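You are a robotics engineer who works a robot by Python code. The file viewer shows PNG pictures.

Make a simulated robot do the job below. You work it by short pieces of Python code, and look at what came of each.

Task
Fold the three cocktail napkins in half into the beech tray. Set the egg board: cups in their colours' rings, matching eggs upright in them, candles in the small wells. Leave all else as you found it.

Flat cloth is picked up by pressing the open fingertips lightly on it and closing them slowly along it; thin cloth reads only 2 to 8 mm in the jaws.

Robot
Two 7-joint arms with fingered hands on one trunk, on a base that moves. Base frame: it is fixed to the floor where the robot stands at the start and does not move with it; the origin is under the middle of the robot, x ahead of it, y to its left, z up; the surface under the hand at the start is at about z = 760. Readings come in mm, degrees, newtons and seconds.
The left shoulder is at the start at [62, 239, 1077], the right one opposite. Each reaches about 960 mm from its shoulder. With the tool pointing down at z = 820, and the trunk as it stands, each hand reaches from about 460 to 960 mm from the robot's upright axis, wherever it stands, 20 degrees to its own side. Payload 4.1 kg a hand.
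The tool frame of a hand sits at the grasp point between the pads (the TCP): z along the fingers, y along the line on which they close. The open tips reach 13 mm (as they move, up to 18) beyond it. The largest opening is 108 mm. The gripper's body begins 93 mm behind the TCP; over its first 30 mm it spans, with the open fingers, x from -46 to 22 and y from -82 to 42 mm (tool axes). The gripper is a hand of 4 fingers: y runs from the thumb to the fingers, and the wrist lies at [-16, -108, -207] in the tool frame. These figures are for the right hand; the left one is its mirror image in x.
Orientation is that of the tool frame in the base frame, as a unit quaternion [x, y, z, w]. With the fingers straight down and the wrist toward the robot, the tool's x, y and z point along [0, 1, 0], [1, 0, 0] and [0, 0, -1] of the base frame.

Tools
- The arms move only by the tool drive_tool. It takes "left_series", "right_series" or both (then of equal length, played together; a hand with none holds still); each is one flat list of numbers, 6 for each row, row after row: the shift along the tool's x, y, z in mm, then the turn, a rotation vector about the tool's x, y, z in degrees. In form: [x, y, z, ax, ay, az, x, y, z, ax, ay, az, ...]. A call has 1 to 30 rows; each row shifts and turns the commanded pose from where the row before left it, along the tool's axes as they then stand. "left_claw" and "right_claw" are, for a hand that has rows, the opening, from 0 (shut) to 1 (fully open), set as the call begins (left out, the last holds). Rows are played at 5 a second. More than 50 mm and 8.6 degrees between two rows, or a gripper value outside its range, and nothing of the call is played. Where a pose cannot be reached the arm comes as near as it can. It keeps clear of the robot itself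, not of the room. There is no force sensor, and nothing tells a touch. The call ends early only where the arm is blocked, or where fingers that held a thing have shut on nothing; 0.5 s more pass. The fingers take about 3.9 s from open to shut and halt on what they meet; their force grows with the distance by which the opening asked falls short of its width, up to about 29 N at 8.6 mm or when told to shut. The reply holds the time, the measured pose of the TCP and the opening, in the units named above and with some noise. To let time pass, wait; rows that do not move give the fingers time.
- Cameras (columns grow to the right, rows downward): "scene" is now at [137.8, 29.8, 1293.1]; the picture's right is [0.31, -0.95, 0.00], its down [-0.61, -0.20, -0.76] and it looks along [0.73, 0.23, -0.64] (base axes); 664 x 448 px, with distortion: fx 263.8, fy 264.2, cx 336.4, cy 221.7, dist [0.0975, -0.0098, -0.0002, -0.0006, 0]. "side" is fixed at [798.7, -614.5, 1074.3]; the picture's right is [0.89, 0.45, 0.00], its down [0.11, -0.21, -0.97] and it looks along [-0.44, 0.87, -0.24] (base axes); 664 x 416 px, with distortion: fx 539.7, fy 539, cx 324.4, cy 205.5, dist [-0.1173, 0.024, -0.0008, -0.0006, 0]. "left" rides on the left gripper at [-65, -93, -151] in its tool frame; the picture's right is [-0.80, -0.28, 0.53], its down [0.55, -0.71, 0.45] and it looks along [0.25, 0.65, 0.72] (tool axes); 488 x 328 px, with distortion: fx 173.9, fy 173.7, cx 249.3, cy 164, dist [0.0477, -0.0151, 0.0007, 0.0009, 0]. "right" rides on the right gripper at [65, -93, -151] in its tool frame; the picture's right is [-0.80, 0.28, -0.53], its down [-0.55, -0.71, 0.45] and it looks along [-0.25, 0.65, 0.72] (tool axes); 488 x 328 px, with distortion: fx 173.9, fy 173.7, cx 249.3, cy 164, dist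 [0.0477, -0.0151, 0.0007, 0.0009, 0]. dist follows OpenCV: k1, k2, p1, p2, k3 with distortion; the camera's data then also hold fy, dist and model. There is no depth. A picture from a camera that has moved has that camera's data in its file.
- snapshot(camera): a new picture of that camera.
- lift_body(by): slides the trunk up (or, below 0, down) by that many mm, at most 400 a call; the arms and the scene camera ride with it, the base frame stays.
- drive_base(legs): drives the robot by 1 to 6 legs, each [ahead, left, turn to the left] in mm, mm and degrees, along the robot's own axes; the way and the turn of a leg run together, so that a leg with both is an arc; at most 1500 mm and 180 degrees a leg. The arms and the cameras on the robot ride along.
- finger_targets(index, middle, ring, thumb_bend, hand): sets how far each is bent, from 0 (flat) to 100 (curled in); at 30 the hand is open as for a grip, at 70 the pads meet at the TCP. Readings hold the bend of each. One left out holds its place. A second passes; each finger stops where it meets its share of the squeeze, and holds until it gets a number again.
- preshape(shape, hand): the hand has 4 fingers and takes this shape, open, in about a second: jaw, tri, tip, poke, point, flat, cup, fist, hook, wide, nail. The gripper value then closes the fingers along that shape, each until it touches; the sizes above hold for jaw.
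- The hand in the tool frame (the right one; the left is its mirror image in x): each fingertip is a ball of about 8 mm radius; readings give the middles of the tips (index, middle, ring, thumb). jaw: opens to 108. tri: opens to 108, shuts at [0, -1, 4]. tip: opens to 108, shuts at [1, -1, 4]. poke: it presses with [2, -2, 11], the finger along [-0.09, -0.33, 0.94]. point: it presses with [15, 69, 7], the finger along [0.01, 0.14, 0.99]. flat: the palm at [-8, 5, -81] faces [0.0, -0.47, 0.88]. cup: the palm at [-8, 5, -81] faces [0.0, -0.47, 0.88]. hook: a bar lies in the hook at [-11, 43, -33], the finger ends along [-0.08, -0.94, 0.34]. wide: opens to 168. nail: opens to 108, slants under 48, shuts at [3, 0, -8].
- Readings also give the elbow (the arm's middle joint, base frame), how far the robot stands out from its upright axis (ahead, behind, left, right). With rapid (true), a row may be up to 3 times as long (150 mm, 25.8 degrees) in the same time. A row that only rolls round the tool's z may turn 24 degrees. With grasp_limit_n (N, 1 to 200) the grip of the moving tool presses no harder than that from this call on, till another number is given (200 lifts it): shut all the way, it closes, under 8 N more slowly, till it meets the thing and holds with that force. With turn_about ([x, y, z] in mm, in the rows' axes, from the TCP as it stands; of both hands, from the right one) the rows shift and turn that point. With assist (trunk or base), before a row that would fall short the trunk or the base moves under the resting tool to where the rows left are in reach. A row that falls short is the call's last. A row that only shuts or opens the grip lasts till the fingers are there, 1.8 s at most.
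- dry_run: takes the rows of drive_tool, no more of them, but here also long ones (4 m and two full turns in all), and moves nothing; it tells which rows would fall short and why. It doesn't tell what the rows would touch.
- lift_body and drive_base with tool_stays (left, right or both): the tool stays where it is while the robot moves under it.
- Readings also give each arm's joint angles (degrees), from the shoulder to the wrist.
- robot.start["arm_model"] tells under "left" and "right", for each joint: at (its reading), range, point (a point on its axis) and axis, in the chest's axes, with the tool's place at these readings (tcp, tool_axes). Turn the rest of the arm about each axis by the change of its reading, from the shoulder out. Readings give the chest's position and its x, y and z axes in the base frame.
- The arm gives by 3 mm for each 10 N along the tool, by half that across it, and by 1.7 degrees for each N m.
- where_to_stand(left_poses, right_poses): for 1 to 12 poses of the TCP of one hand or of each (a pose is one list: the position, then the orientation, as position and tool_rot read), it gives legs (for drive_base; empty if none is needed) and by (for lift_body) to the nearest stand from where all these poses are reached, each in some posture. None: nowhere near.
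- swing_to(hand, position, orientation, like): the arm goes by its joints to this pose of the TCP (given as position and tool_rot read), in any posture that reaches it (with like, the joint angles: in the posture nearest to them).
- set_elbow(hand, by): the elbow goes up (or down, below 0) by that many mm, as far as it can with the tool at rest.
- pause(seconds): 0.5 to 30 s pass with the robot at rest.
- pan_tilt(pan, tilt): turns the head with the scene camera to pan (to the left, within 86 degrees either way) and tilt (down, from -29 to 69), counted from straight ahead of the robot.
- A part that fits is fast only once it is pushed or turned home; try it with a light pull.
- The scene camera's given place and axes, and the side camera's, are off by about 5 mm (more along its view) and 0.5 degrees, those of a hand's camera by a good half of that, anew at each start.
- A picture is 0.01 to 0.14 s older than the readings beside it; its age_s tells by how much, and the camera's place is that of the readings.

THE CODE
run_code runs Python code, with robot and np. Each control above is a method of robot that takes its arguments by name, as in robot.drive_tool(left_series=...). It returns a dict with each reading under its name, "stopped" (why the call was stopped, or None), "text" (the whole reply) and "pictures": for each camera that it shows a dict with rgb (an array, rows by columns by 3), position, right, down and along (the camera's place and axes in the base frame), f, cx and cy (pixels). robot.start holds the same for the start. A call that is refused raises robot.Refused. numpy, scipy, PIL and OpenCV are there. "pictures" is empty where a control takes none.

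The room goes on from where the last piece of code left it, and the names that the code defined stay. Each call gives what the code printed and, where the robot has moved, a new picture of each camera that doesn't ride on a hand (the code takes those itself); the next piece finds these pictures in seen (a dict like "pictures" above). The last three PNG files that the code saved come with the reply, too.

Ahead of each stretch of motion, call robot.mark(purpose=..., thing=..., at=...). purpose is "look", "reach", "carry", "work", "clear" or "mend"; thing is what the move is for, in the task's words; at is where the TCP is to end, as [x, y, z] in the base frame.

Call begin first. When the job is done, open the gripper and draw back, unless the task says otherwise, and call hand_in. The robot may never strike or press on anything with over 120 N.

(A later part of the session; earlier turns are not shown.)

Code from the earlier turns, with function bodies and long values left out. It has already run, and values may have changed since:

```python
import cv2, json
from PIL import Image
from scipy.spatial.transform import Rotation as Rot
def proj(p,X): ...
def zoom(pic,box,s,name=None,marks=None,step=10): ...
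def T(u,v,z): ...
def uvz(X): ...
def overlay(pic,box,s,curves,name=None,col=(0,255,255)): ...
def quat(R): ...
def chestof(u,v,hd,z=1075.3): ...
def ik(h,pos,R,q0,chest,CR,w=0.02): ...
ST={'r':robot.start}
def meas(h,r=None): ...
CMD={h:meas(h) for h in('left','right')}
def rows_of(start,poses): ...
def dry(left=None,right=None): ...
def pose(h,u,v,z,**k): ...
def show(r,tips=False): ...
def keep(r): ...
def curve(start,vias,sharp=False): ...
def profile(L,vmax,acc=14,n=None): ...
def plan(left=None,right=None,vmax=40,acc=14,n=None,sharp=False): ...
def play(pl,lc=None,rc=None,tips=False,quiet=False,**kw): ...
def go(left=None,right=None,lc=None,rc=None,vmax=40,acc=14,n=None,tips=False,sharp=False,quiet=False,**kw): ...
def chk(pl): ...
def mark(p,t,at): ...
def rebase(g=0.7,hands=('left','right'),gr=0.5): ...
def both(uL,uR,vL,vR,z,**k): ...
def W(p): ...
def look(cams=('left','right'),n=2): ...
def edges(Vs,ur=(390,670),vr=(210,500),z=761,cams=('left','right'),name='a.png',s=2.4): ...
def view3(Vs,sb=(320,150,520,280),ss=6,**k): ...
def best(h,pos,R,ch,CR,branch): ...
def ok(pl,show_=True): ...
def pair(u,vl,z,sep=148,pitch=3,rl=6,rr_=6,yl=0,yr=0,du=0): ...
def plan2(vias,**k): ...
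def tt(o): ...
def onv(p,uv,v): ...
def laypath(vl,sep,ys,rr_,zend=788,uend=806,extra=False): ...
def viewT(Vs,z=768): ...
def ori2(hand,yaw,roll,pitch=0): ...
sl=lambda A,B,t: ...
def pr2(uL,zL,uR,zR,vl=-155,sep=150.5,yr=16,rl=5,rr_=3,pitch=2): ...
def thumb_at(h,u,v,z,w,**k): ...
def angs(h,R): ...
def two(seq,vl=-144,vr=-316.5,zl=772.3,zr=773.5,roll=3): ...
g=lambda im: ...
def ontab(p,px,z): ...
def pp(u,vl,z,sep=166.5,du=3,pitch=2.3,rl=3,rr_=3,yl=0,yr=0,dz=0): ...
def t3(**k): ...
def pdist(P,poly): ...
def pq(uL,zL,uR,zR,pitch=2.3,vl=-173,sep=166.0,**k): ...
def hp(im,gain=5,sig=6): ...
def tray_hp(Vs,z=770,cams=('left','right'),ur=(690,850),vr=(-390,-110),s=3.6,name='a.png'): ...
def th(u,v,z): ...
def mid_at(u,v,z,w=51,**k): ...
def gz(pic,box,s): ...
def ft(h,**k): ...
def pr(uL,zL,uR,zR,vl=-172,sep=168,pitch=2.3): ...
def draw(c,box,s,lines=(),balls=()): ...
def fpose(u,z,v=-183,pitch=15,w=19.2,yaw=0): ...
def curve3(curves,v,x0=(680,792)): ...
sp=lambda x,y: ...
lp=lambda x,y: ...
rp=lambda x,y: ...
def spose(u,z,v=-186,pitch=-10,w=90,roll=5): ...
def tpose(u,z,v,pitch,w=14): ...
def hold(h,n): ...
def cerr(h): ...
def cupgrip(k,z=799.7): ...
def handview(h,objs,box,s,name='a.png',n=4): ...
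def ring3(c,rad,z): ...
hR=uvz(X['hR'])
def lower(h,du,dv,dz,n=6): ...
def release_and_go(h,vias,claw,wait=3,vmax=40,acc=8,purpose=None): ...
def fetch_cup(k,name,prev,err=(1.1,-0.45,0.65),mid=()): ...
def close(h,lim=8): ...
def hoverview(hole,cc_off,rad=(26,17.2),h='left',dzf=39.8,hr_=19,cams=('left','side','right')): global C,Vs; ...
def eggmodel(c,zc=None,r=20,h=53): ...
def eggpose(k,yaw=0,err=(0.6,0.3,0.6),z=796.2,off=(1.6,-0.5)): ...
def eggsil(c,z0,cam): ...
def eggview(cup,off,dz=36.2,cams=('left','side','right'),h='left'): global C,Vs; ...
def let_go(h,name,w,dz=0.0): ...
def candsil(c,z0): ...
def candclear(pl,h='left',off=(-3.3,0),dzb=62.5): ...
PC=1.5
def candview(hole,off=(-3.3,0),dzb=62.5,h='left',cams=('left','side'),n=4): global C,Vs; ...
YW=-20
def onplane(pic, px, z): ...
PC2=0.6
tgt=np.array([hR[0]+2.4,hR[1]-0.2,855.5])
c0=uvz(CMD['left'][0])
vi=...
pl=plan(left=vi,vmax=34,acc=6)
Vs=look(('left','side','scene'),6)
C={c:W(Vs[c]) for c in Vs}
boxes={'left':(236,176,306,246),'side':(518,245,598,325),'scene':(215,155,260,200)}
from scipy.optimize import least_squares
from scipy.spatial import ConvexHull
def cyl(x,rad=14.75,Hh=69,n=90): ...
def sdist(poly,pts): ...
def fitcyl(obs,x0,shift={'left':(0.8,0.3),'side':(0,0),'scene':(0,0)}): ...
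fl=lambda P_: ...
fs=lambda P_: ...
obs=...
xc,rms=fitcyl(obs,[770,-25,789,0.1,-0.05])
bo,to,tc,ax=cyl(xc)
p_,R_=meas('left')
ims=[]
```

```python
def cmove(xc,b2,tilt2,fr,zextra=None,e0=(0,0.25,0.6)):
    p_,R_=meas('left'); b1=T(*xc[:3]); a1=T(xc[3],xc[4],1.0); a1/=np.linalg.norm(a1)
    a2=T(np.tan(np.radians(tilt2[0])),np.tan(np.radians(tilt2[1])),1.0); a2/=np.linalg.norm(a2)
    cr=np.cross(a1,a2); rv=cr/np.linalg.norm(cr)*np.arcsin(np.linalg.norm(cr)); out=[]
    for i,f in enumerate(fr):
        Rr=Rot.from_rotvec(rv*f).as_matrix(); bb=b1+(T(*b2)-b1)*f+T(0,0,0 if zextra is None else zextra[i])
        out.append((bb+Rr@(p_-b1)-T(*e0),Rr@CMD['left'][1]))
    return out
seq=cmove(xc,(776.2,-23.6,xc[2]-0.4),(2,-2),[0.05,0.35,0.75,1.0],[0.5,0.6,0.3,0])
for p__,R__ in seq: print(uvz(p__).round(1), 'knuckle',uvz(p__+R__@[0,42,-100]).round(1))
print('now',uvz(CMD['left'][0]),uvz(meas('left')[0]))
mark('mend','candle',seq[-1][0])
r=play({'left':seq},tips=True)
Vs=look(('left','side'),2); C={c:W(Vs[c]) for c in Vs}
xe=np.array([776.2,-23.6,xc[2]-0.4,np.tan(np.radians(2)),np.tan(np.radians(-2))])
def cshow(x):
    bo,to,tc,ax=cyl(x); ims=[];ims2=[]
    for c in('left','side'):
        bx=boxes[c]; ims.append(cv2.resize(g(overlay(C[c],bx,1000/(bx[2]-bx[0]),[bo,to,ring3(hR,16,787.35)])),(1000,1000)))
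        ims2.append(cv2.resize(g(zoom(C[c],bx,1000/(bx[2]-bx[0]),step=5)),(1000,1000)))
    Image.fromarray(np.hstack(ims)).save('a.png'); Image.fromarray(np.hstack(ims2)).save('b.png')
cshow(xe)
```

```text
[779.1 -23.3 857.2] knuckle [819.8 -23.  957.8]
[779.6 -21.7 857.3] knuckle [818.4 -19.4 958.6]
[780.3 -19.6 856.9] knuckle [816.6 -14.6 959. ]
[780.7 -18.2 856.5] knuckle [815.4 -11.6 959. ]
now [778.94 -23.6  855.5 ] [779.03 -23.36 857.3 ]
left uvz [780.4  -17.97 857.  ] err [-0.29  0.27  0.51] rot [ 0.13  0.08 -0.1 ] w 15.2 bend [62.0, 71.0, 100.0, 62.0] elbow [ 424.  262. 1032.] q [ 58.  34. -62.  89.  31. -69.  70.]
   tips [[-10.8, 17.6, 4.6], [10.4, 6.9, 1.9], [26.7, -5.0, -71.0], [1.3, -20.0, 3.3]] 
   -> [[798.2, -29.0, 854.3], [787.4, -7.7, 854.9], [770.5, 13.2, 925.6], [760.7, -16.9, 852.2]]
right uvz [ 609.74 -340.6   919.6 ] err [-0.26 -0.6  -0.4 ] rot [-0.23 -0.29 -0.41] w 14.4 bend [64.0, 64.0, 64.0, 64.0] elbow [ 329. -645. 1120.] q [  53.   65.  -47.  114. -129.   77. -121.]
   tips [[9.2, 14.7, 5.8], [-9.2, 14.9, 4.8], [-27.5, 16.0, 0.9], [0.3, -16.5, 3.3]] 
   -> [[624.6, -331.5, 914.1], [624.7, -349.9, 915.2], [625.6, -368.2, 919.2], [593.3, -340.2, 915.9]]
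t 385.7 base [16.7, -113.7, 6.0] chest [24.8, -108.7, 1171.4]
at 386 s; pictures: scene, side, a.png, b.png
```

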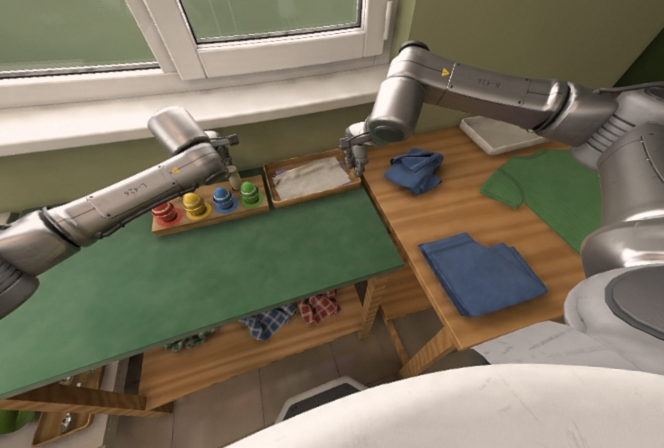

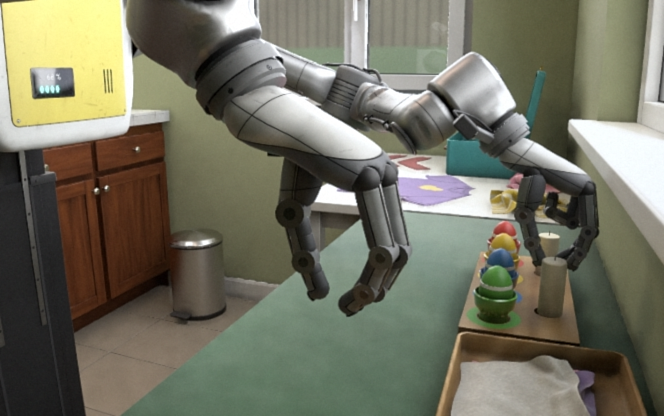

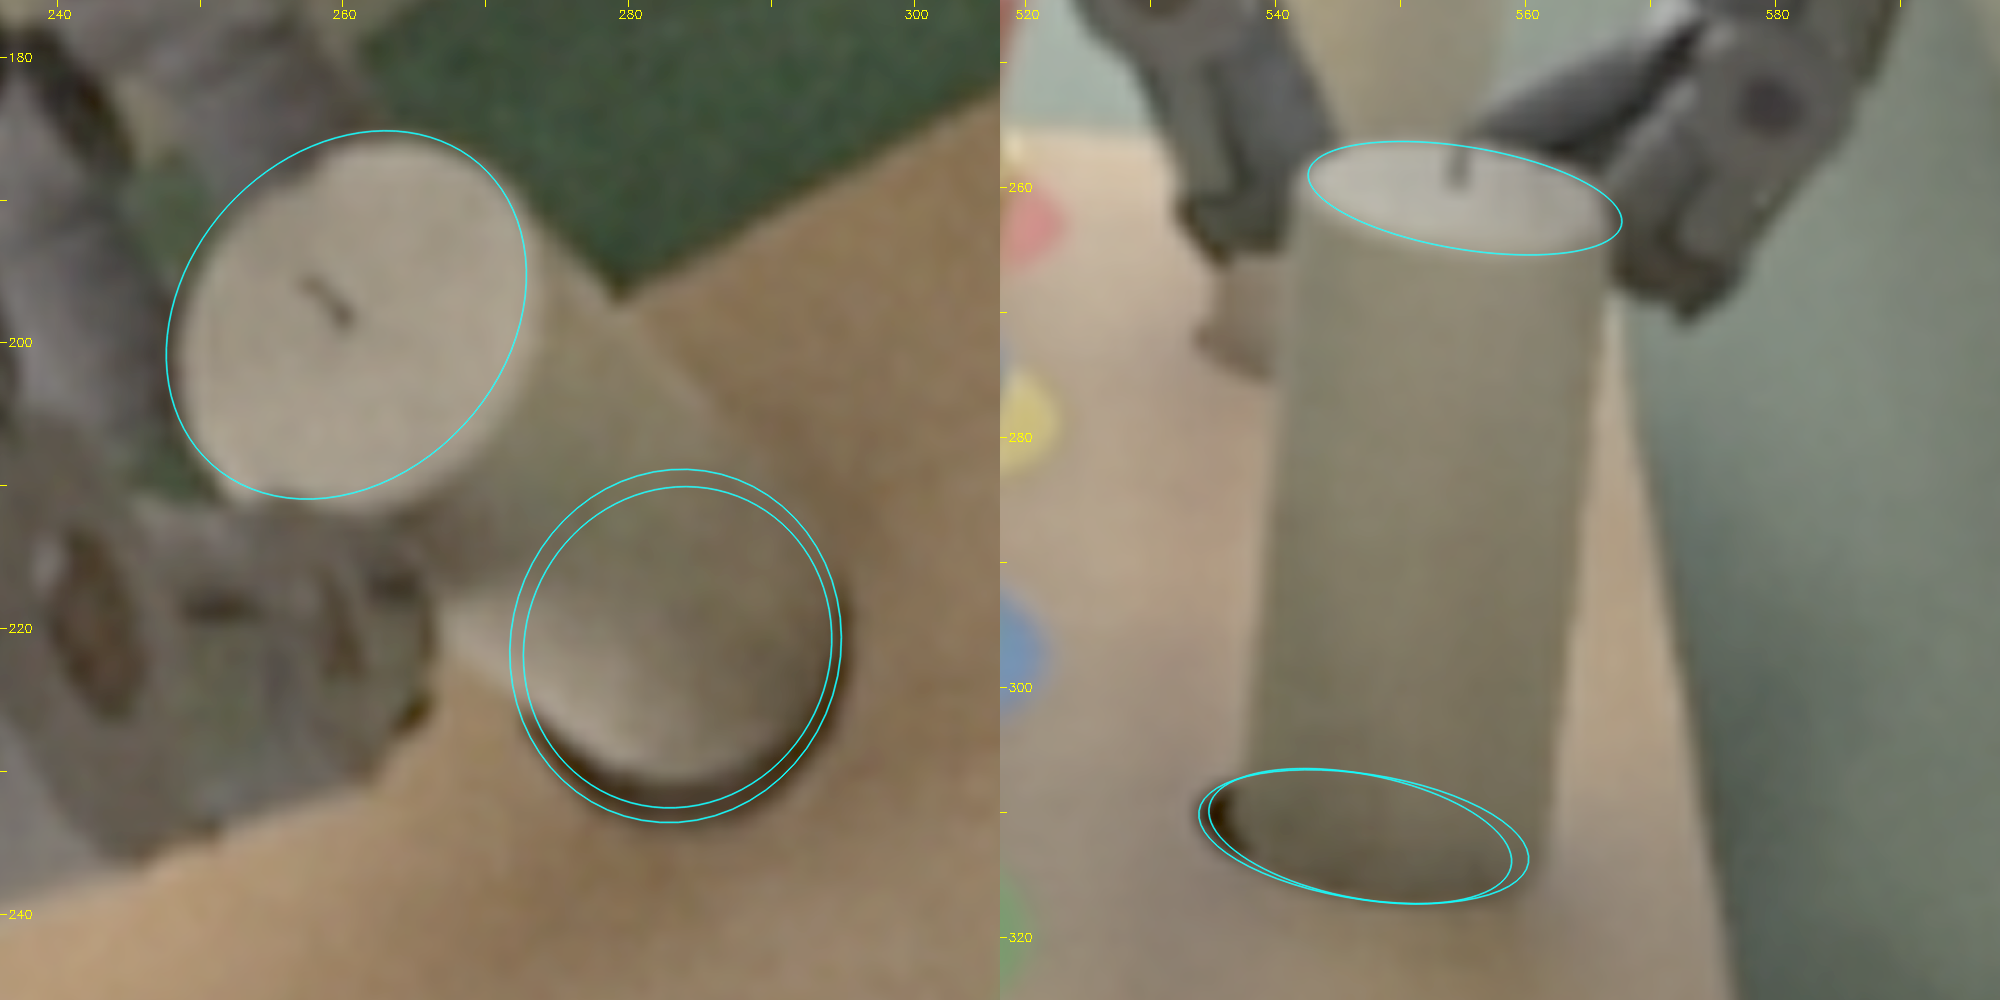

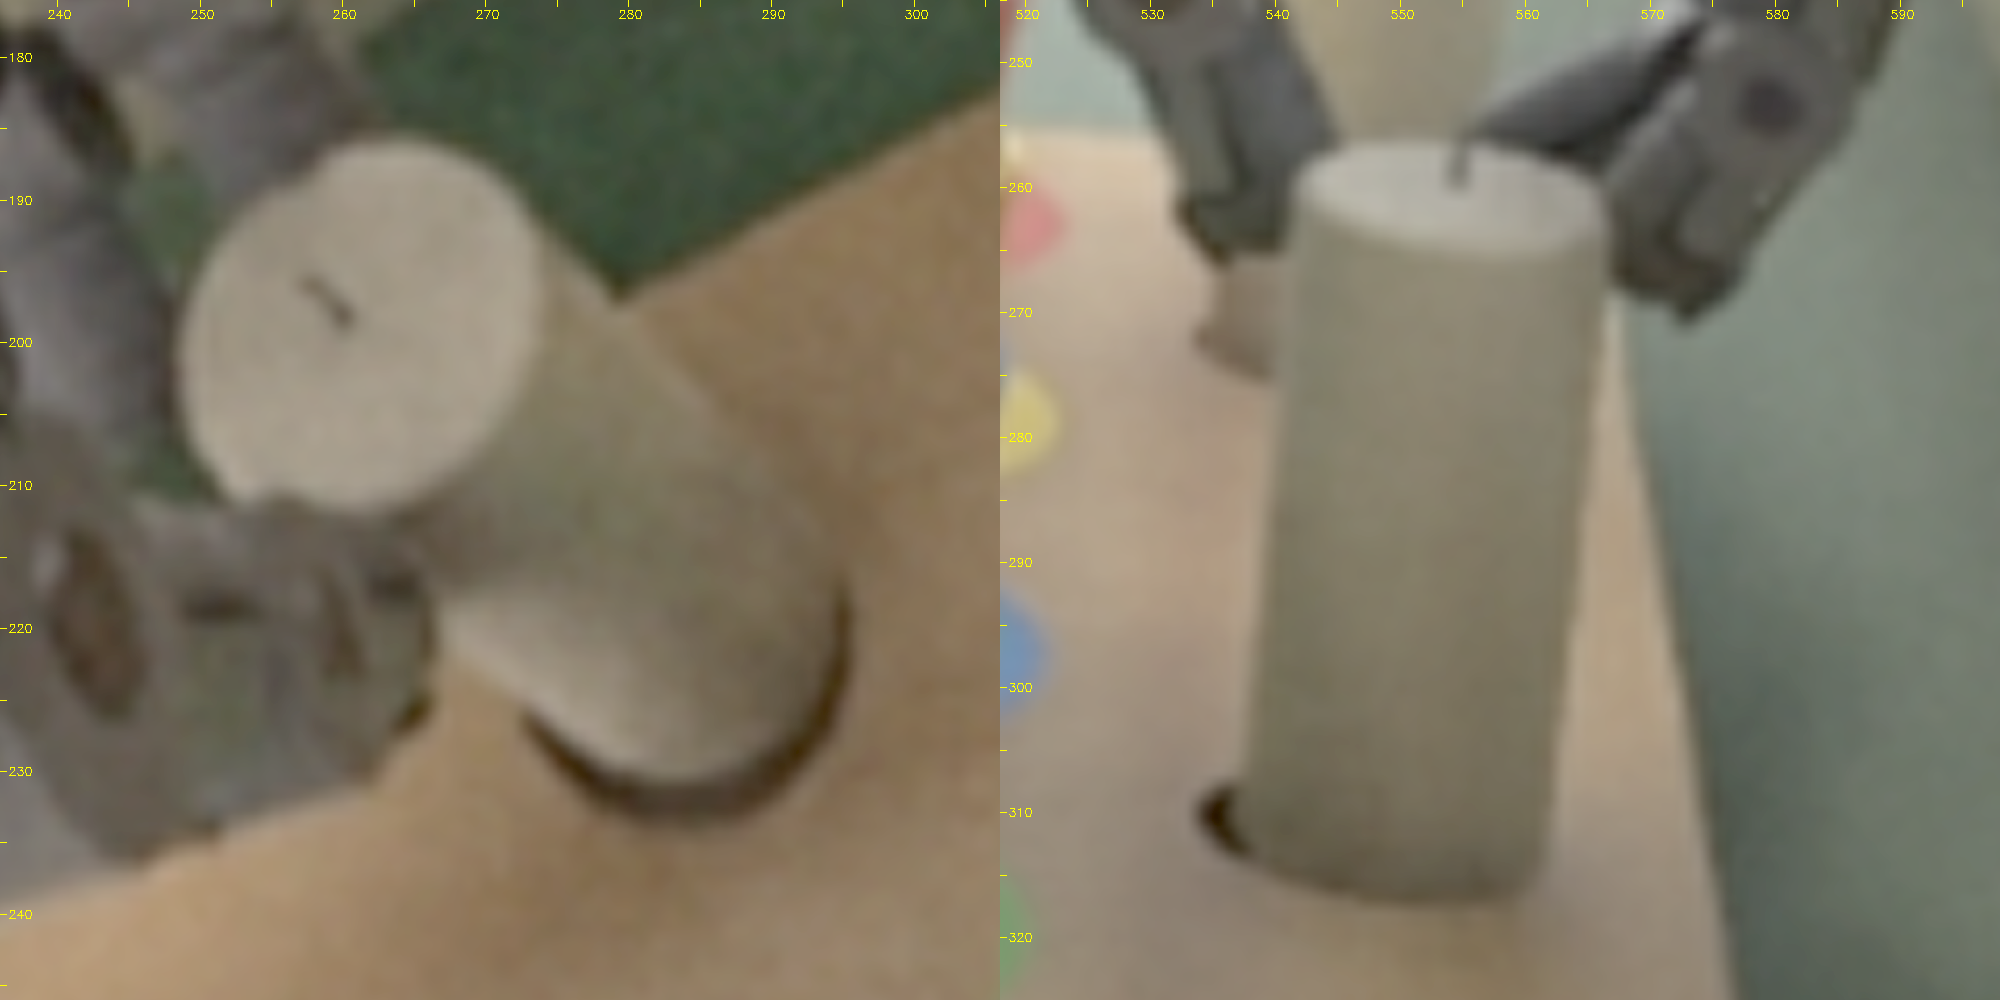

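```python
obs={'left':{'top':fl([(400,140),(465,155),(515,195),(542,265),(535,350),(490,435),(430,490),(360,512),(205,470),(180,370),(195,285),(245,215)]),'wick':fl((352,325)),
  'sil':fl([(450,655),(515,700),(560,742),(620,775),(690,782),(760,760),(815,700),(835,620),(820,540),(640,320),(720,410)])},
 'side':{'top':fs([(1298,180),(1340,150),(1410,140),(1490,150),(1570,178),(1605,215),(1570,248),(1500,257),(1410,245),(1340,218)]),'wick':fs((1458,188)),
  'sil':fs([(1285,300),(1268,480),(1250,670),(1235,800),(1600,340),(1580,520),(1563,700),(1547,850),(1260,855),(1330,890),(1420,905),(1500,897)])}}
xc2,rms=fitcyl(obs,xe)
bo,to,tc,ax=cyl(xc2); print(xc2,rms,'top',uvz(tc),'tilt',np.degrees(np.arctan(xc2[3:])),'low z',bo[:,2].min(),uvz(bo[bo[:,2].argmin()]))
p_,R_=meas('left'); print('top in tool',R_.T@(tc-p_),'bottom in tool',R_.T@(T(*xc2[:3])-p_))
Vs=look(('left','side'),5); C={c:W(Vs[c]) for c in Vs}
cshow(xc2)
```

```text
[778.89 -23.98 787.36  -0.02  -0.03] 0.3139922515375686 top [777.7  -26.05 856.32] tilt [-0.99 -1.72] low z 786.849663508918 [771.22 -36.57 786.85]
top in tool [-8.03 -2.75  1.  ] bottom in tool [-1.61 -6.4  69.6 ]
at 386 s; pictures: a.png, b.png
```

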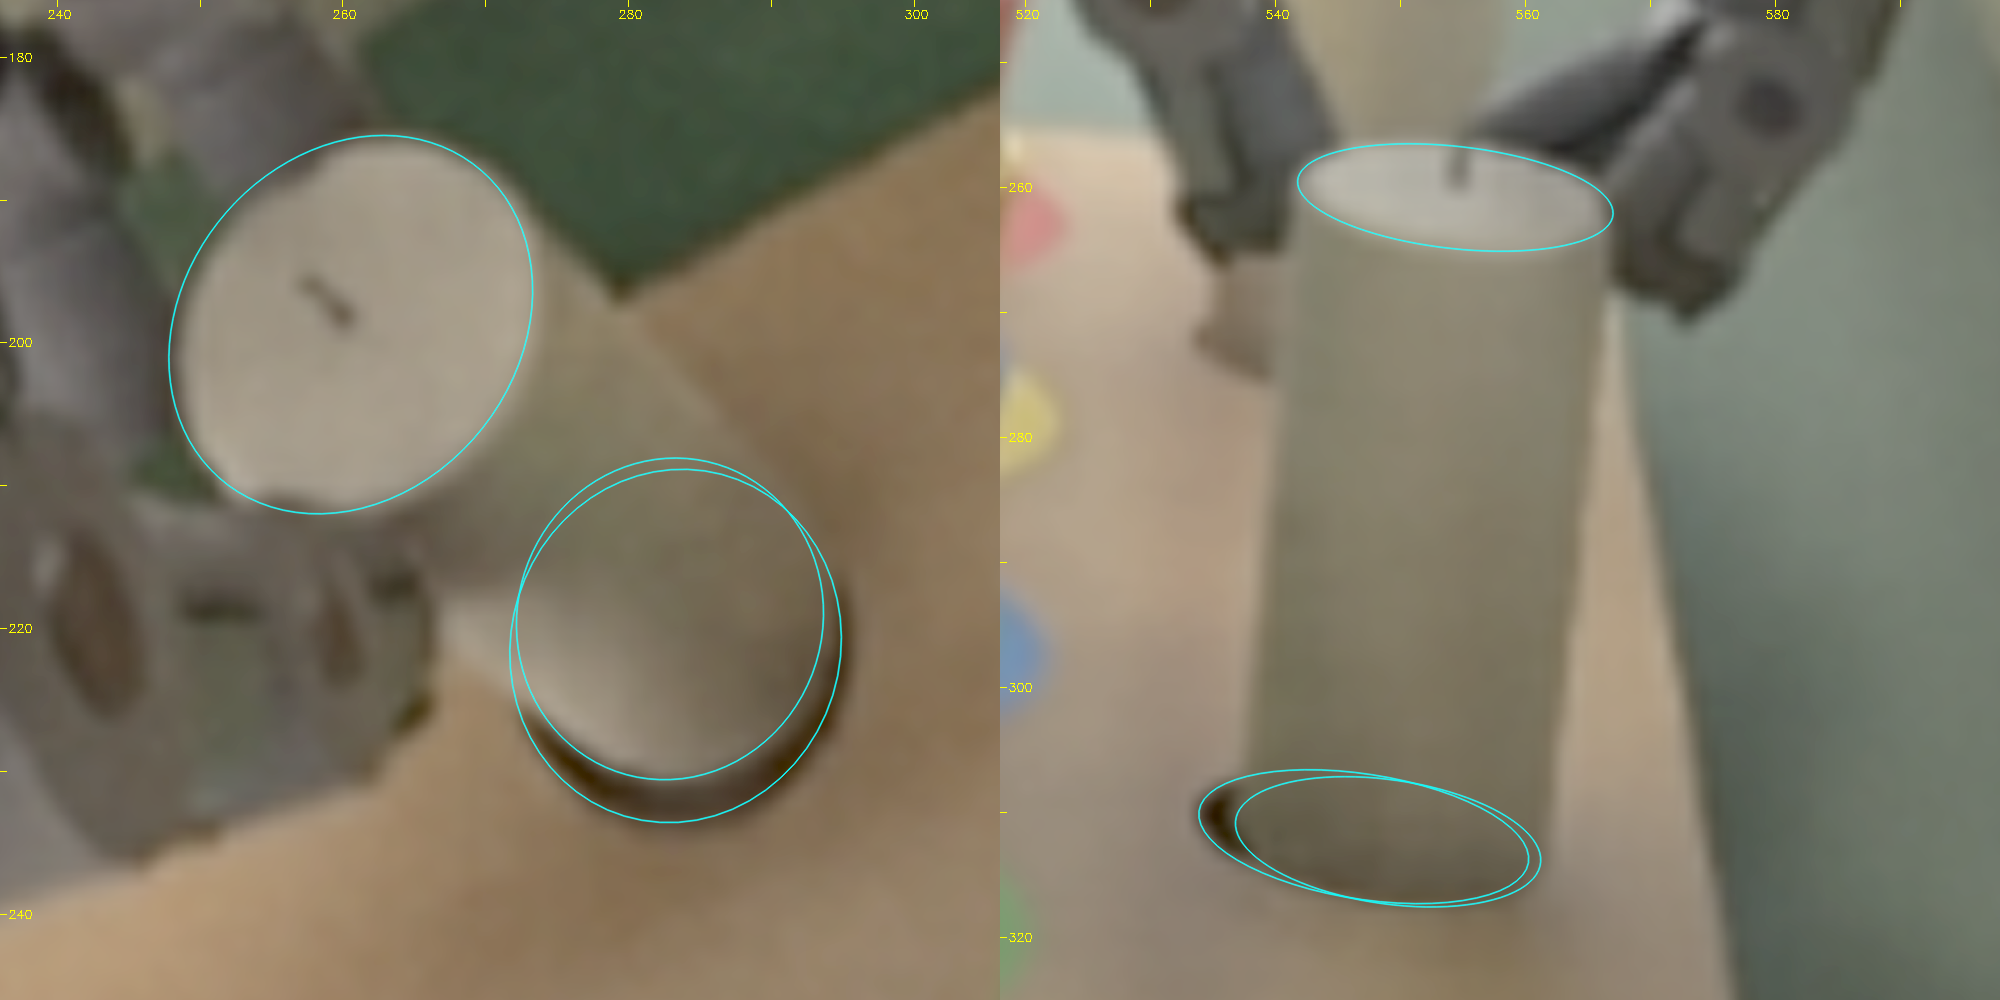

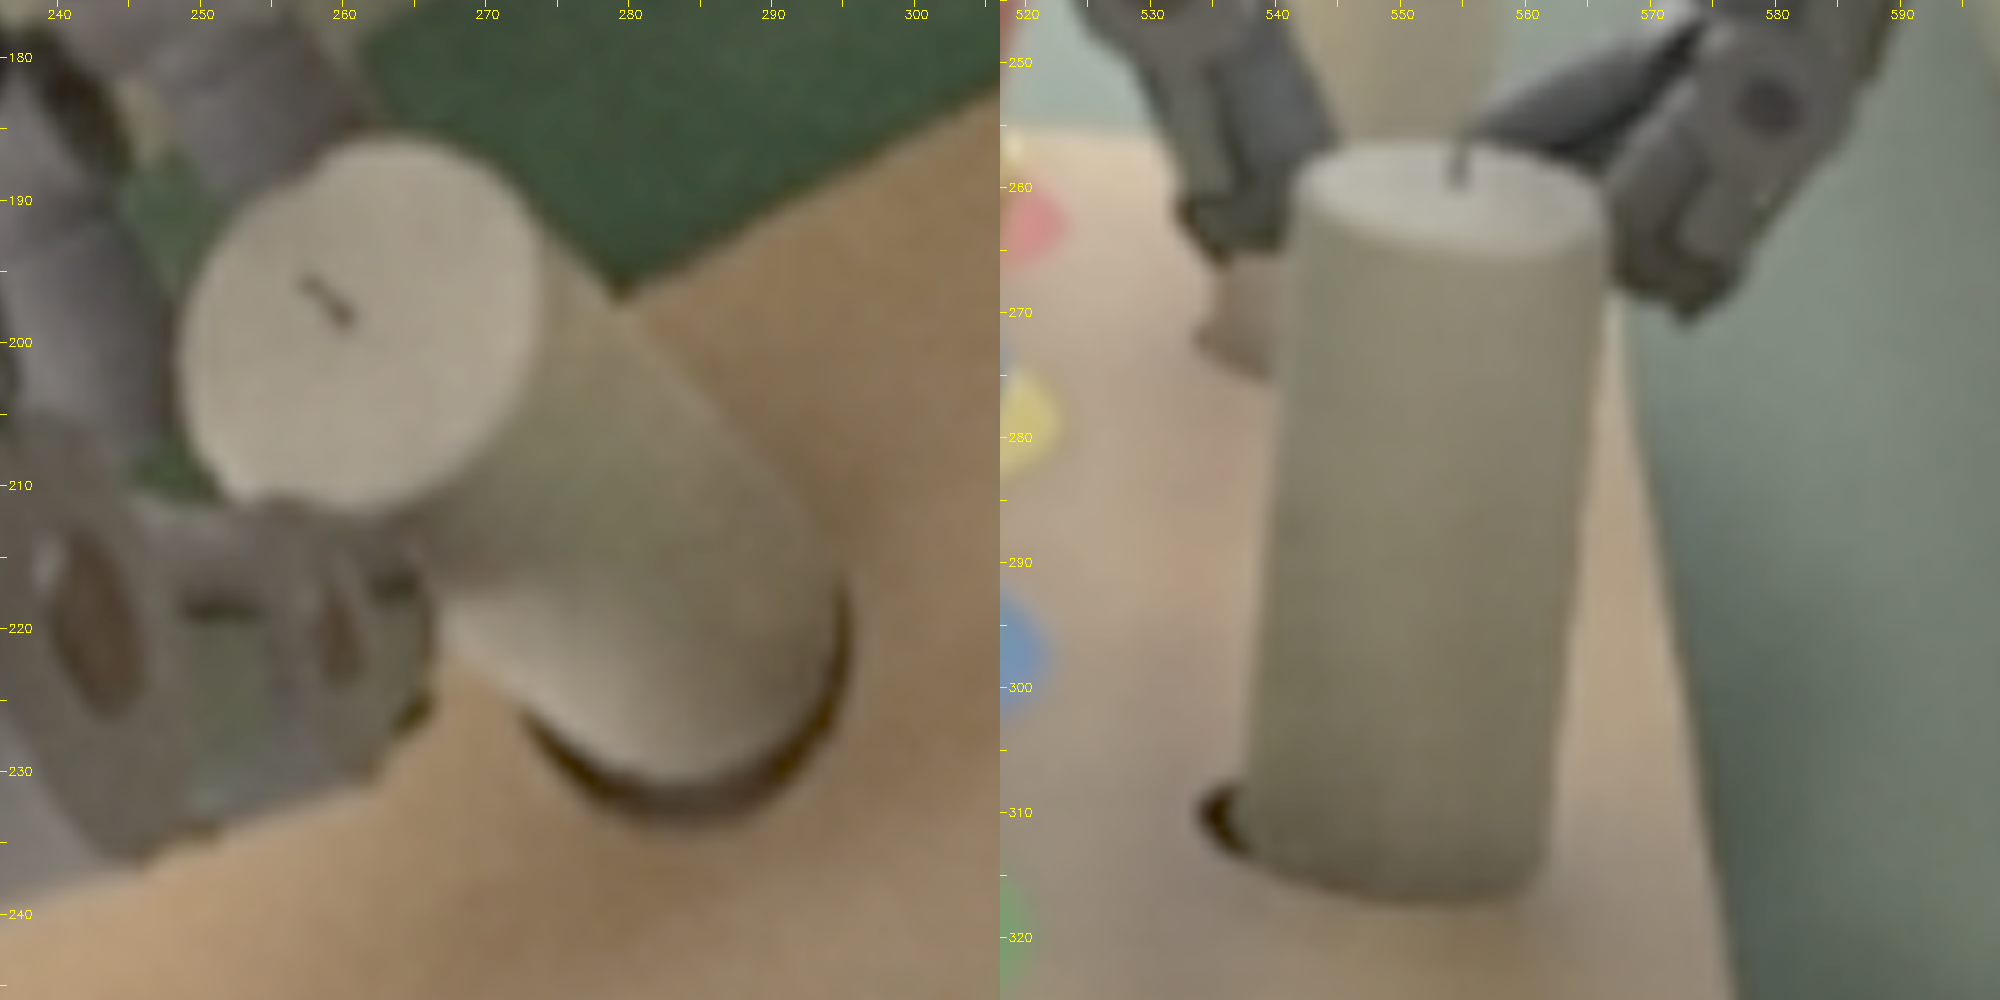

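```python
p0,R0_=CMD['left']
offs=[(-2.3,0.5,0.2),(-2.3,0.5,-0.2),(-2.3,0.5,-2.2),(-2.2,0.7,-5.5),(-2.0,1.0,-8.6),(-1.9,1.3,-10.3)]
seq=[(p0+T(*o),R0_) for o in offs]
mark('carry','candle',seq[-1][0])
r=play({'left':seq},tips=True)
Vs=look(('left','side'),3); C={c:W(Vs[c]) for c in Vs}
cshow(np.array([hR[0],hR[1],777.6,0,0]))
```

```text
left uvz [778.44 -16.46 847.6 ] err [-0.34  0.48  1.41] rot [ 0.06  0.16 -0.11] w 15.2 bend [62.0, 71.0, 100.0, 62.0] elbow [ 420.  264. 1026.] q [ 58.  34. -62.  89.  30. -68.  70.]
   tips [[-10.8, 17.6, 4.6], [10.4, 6.9, 1.9], [26.7, -5.0, -71.0], [1.3, -20.0, 3.3]] 
   -> [[796.3, -27.5, 844.9], [785.5, -6.2, 845.5], [768.7, 14.8, 916.2], [758.7, -15.4, 842.9]]
right uvz [ 609.65 -340.49  919.7 ] err [-0.35 -0.49 -0.3 ] rot [-0.23 -0.29 -0.41] w 14.4 bend [64.0, 64.0, 64.0, 64.0] elbow [ 329. -645. 1120.] q [  53.   65.  -47.  114. -129.   77. -121.]
   tips [[9.2, 14.7, 5.8], [-9.2, 14.9, 4.8], [-27.5, 16.0, 0.9], [0.3, -16.5, 3.3]] 
   -> [[624.5, -331.4, 914.2], [624.6, -349.8, 915.3], [625.5, -368.1, 919.3], [593.2, -340.1, 916.0]]
t 387.4 base [16.7, -113.7, 6.0] chest [24.6, -108.7, 1171.4]
at 387 s; pictures: scene, side, a.png, b.png
```

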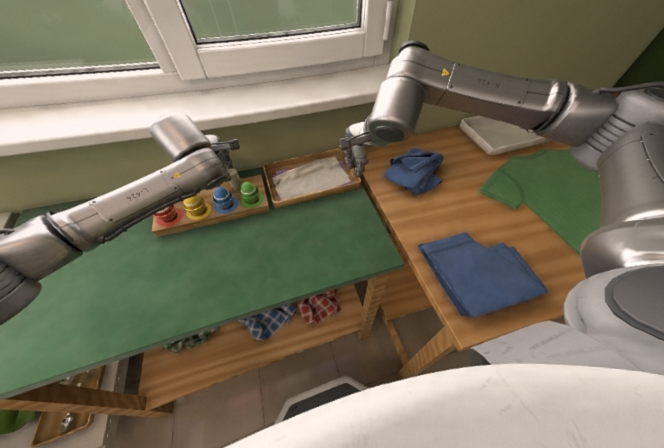

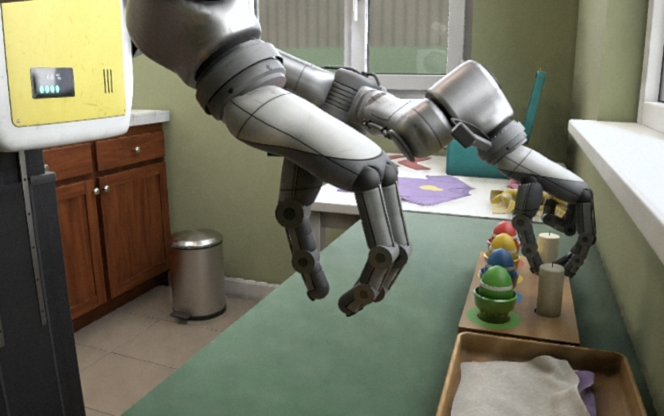

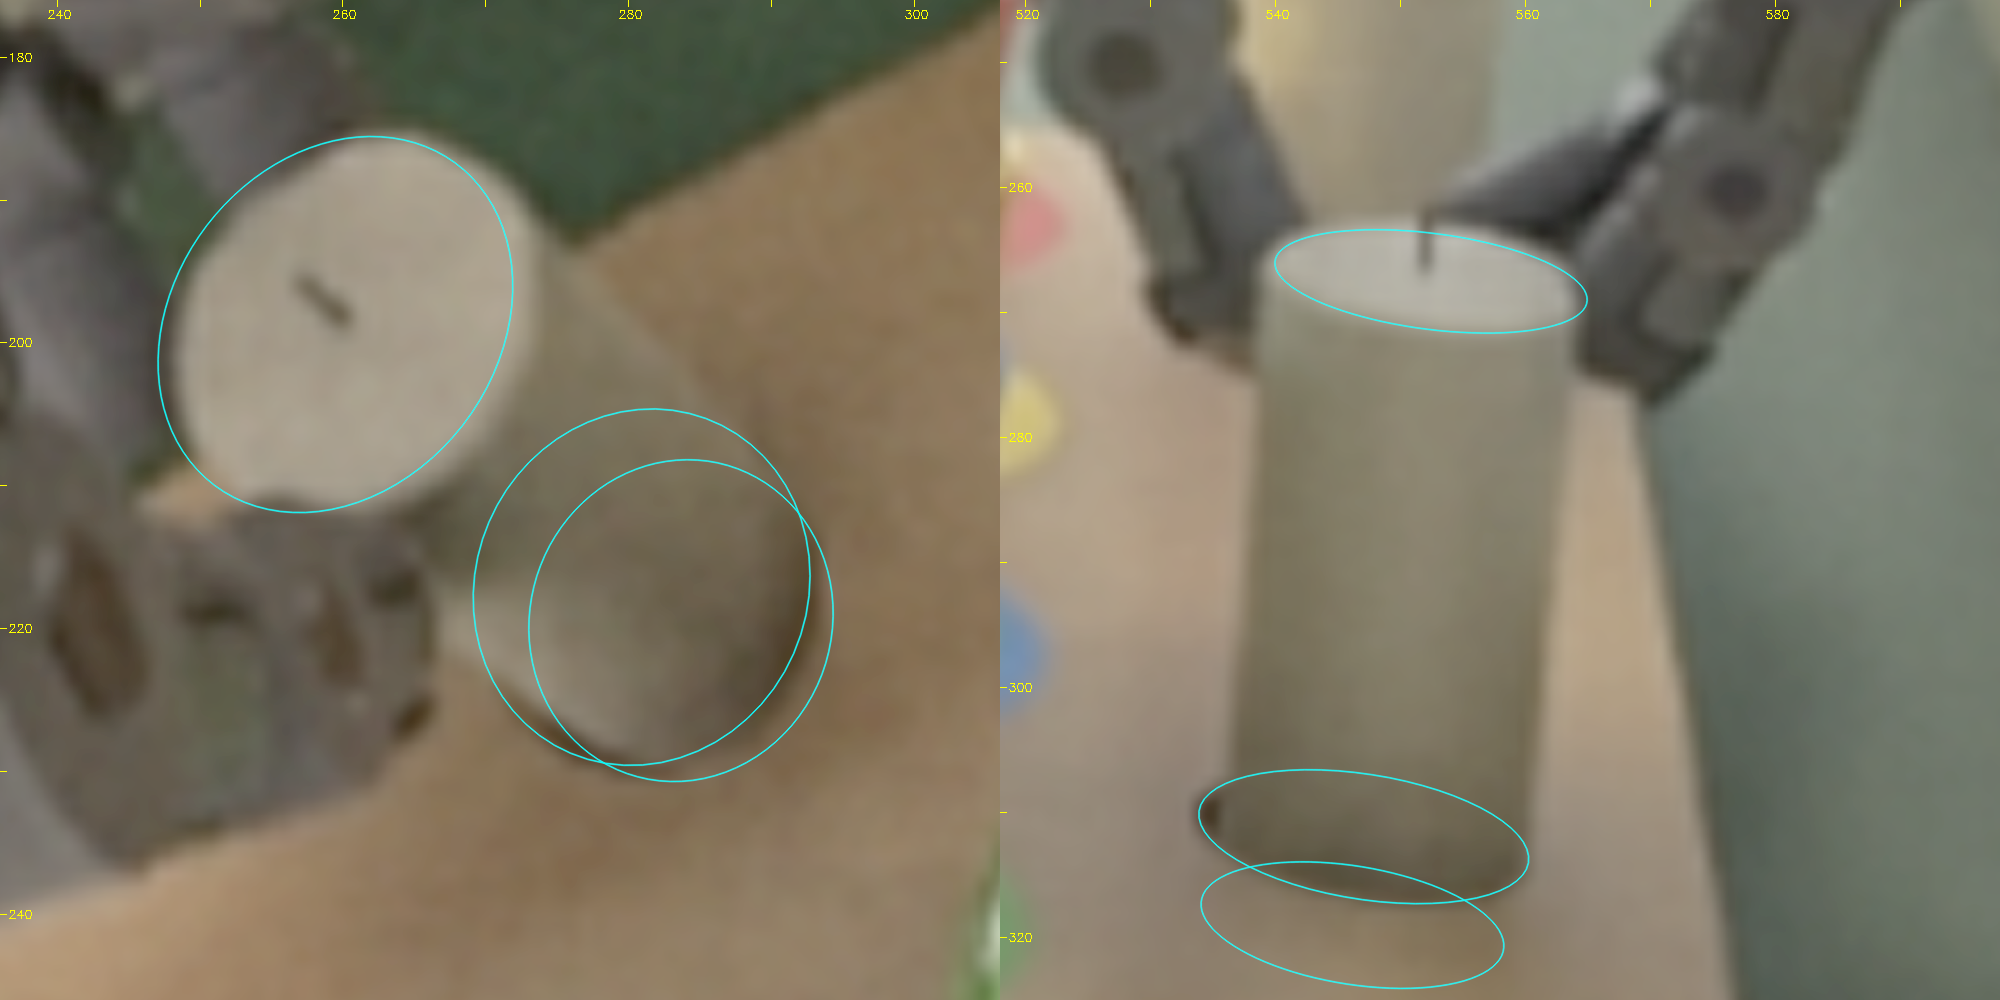

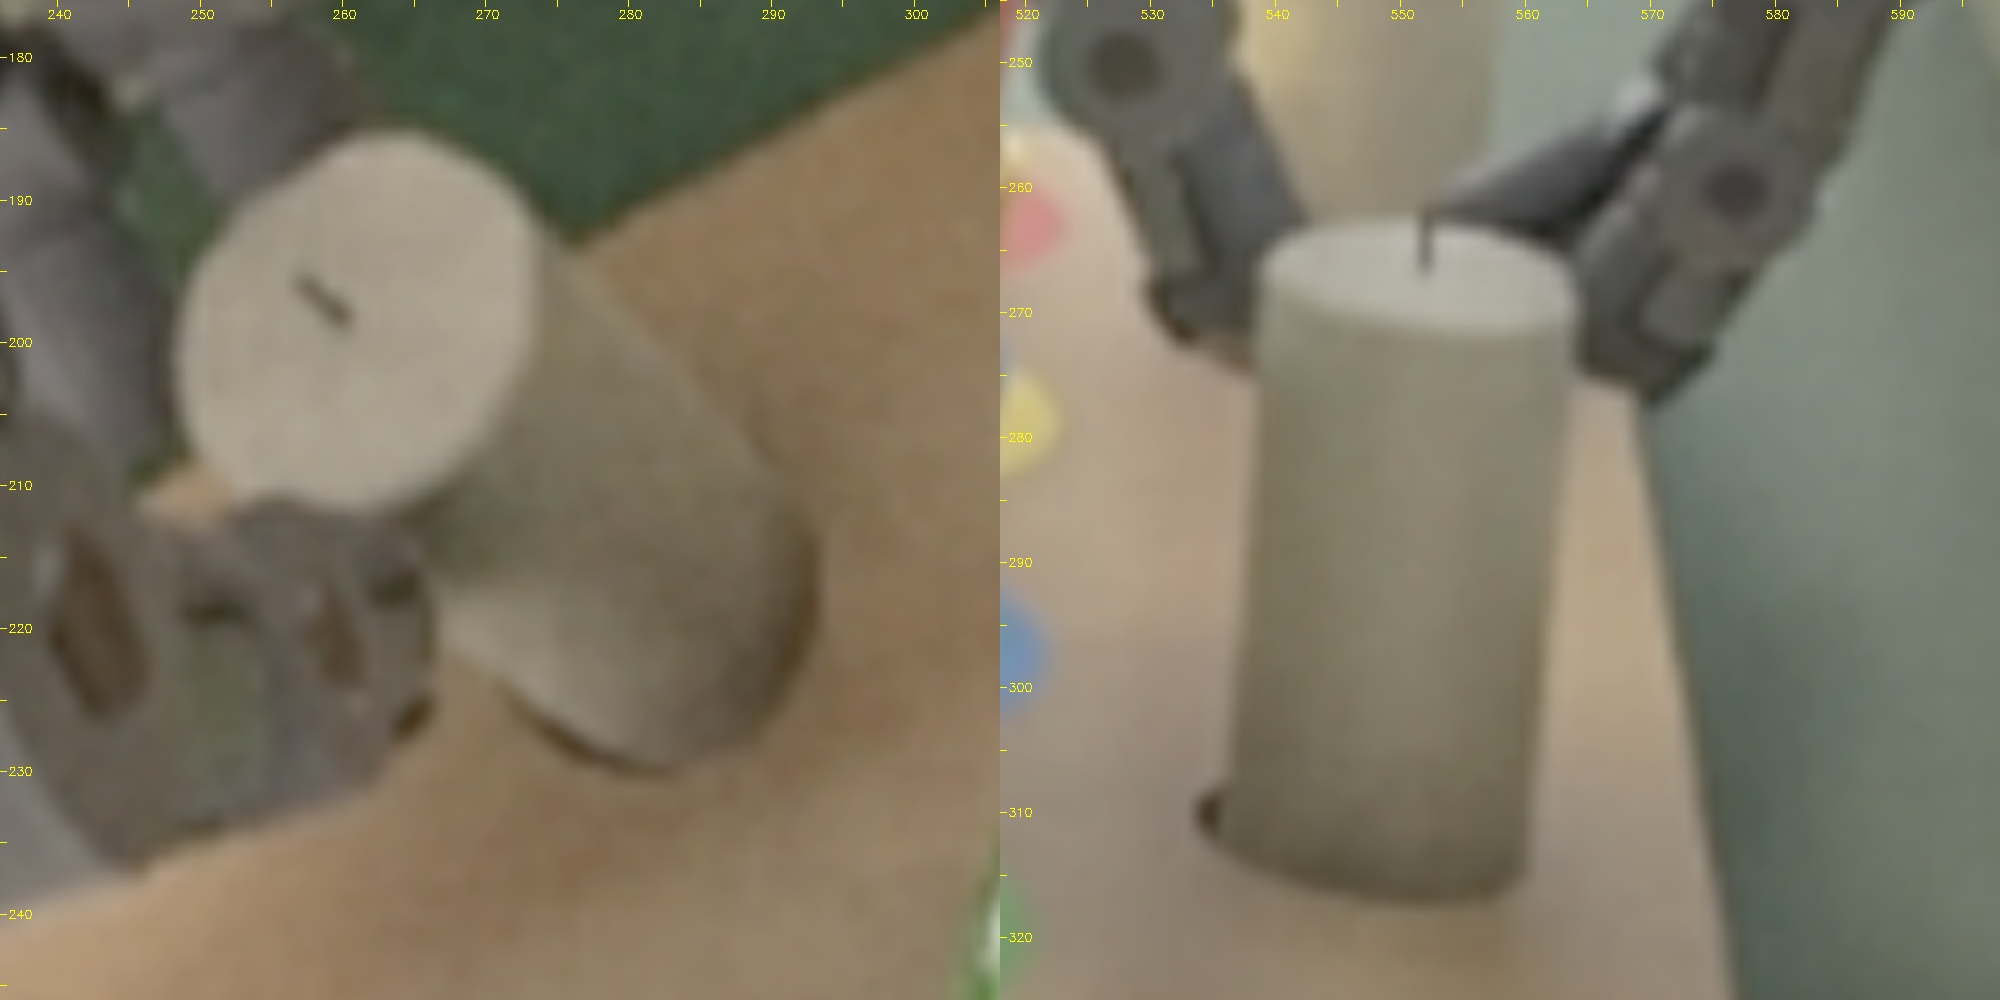

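```python
r=let_go('left','candle',48)
show(r,True)
Vs=look(('left','side'),3); C={c:W(Vs[c]) for c in Vs}
cshow(np.array([hR[0],hR[1],777.6,0,0]))
```

```text
open 48.0 389.2
left uvz [778.51 -16.77 846.6 ] err [-0.28  0.17  0.41] rot [ 0.13  0.08 -0.1 ] w 48.0 bend [52.0, 53.0, 95.0, 52.0] elbow [ 420.  263. 1026.] q [ 58.  34. -62.  89.  30. -68.  70.]
   tips [[-10.3, 32.2, 4.2], [10.3, 31.4, 3.4], [27.2, -7.7, -59.8], [2.7, -31.0, 3.1]] 
   -> [[810.9, -27.3, 845.3], [810.1, -6.7, 844.8], [766.7, 14.1, 903.9], [747.8, -14.3, 841.2]]
right uvz [ 609.85 -340.51  919.5 ] err [-0.15 -0.51 -0.5 ] rot [-0.23 -0.29 -0.41] w 14.4 bend [64.0, 64.0, 64.0, 64.0] elbow [ 329. -645. 1120.] q [  53.   65.  -47.  114. -129.   77. -121.]
   tips [[9.2, 14.7, 5.8], [-9.2, 14.9, 4.8], [-27.5, 16.0, 0.9], [0.3, -16.5, 3.3]] 
   -> [[624.7, -331.4, 914.0], [624.8, -349.8, 915.1], [625.7, -368.1, 919.1], [593.4, -340.1, 915.8]]
t 389.2 base [16.7, -113.7, 6.0] chest [25.0, -108.7, 1171.4]
at 389 s; pictures: scene, side, a.png, b.png
```

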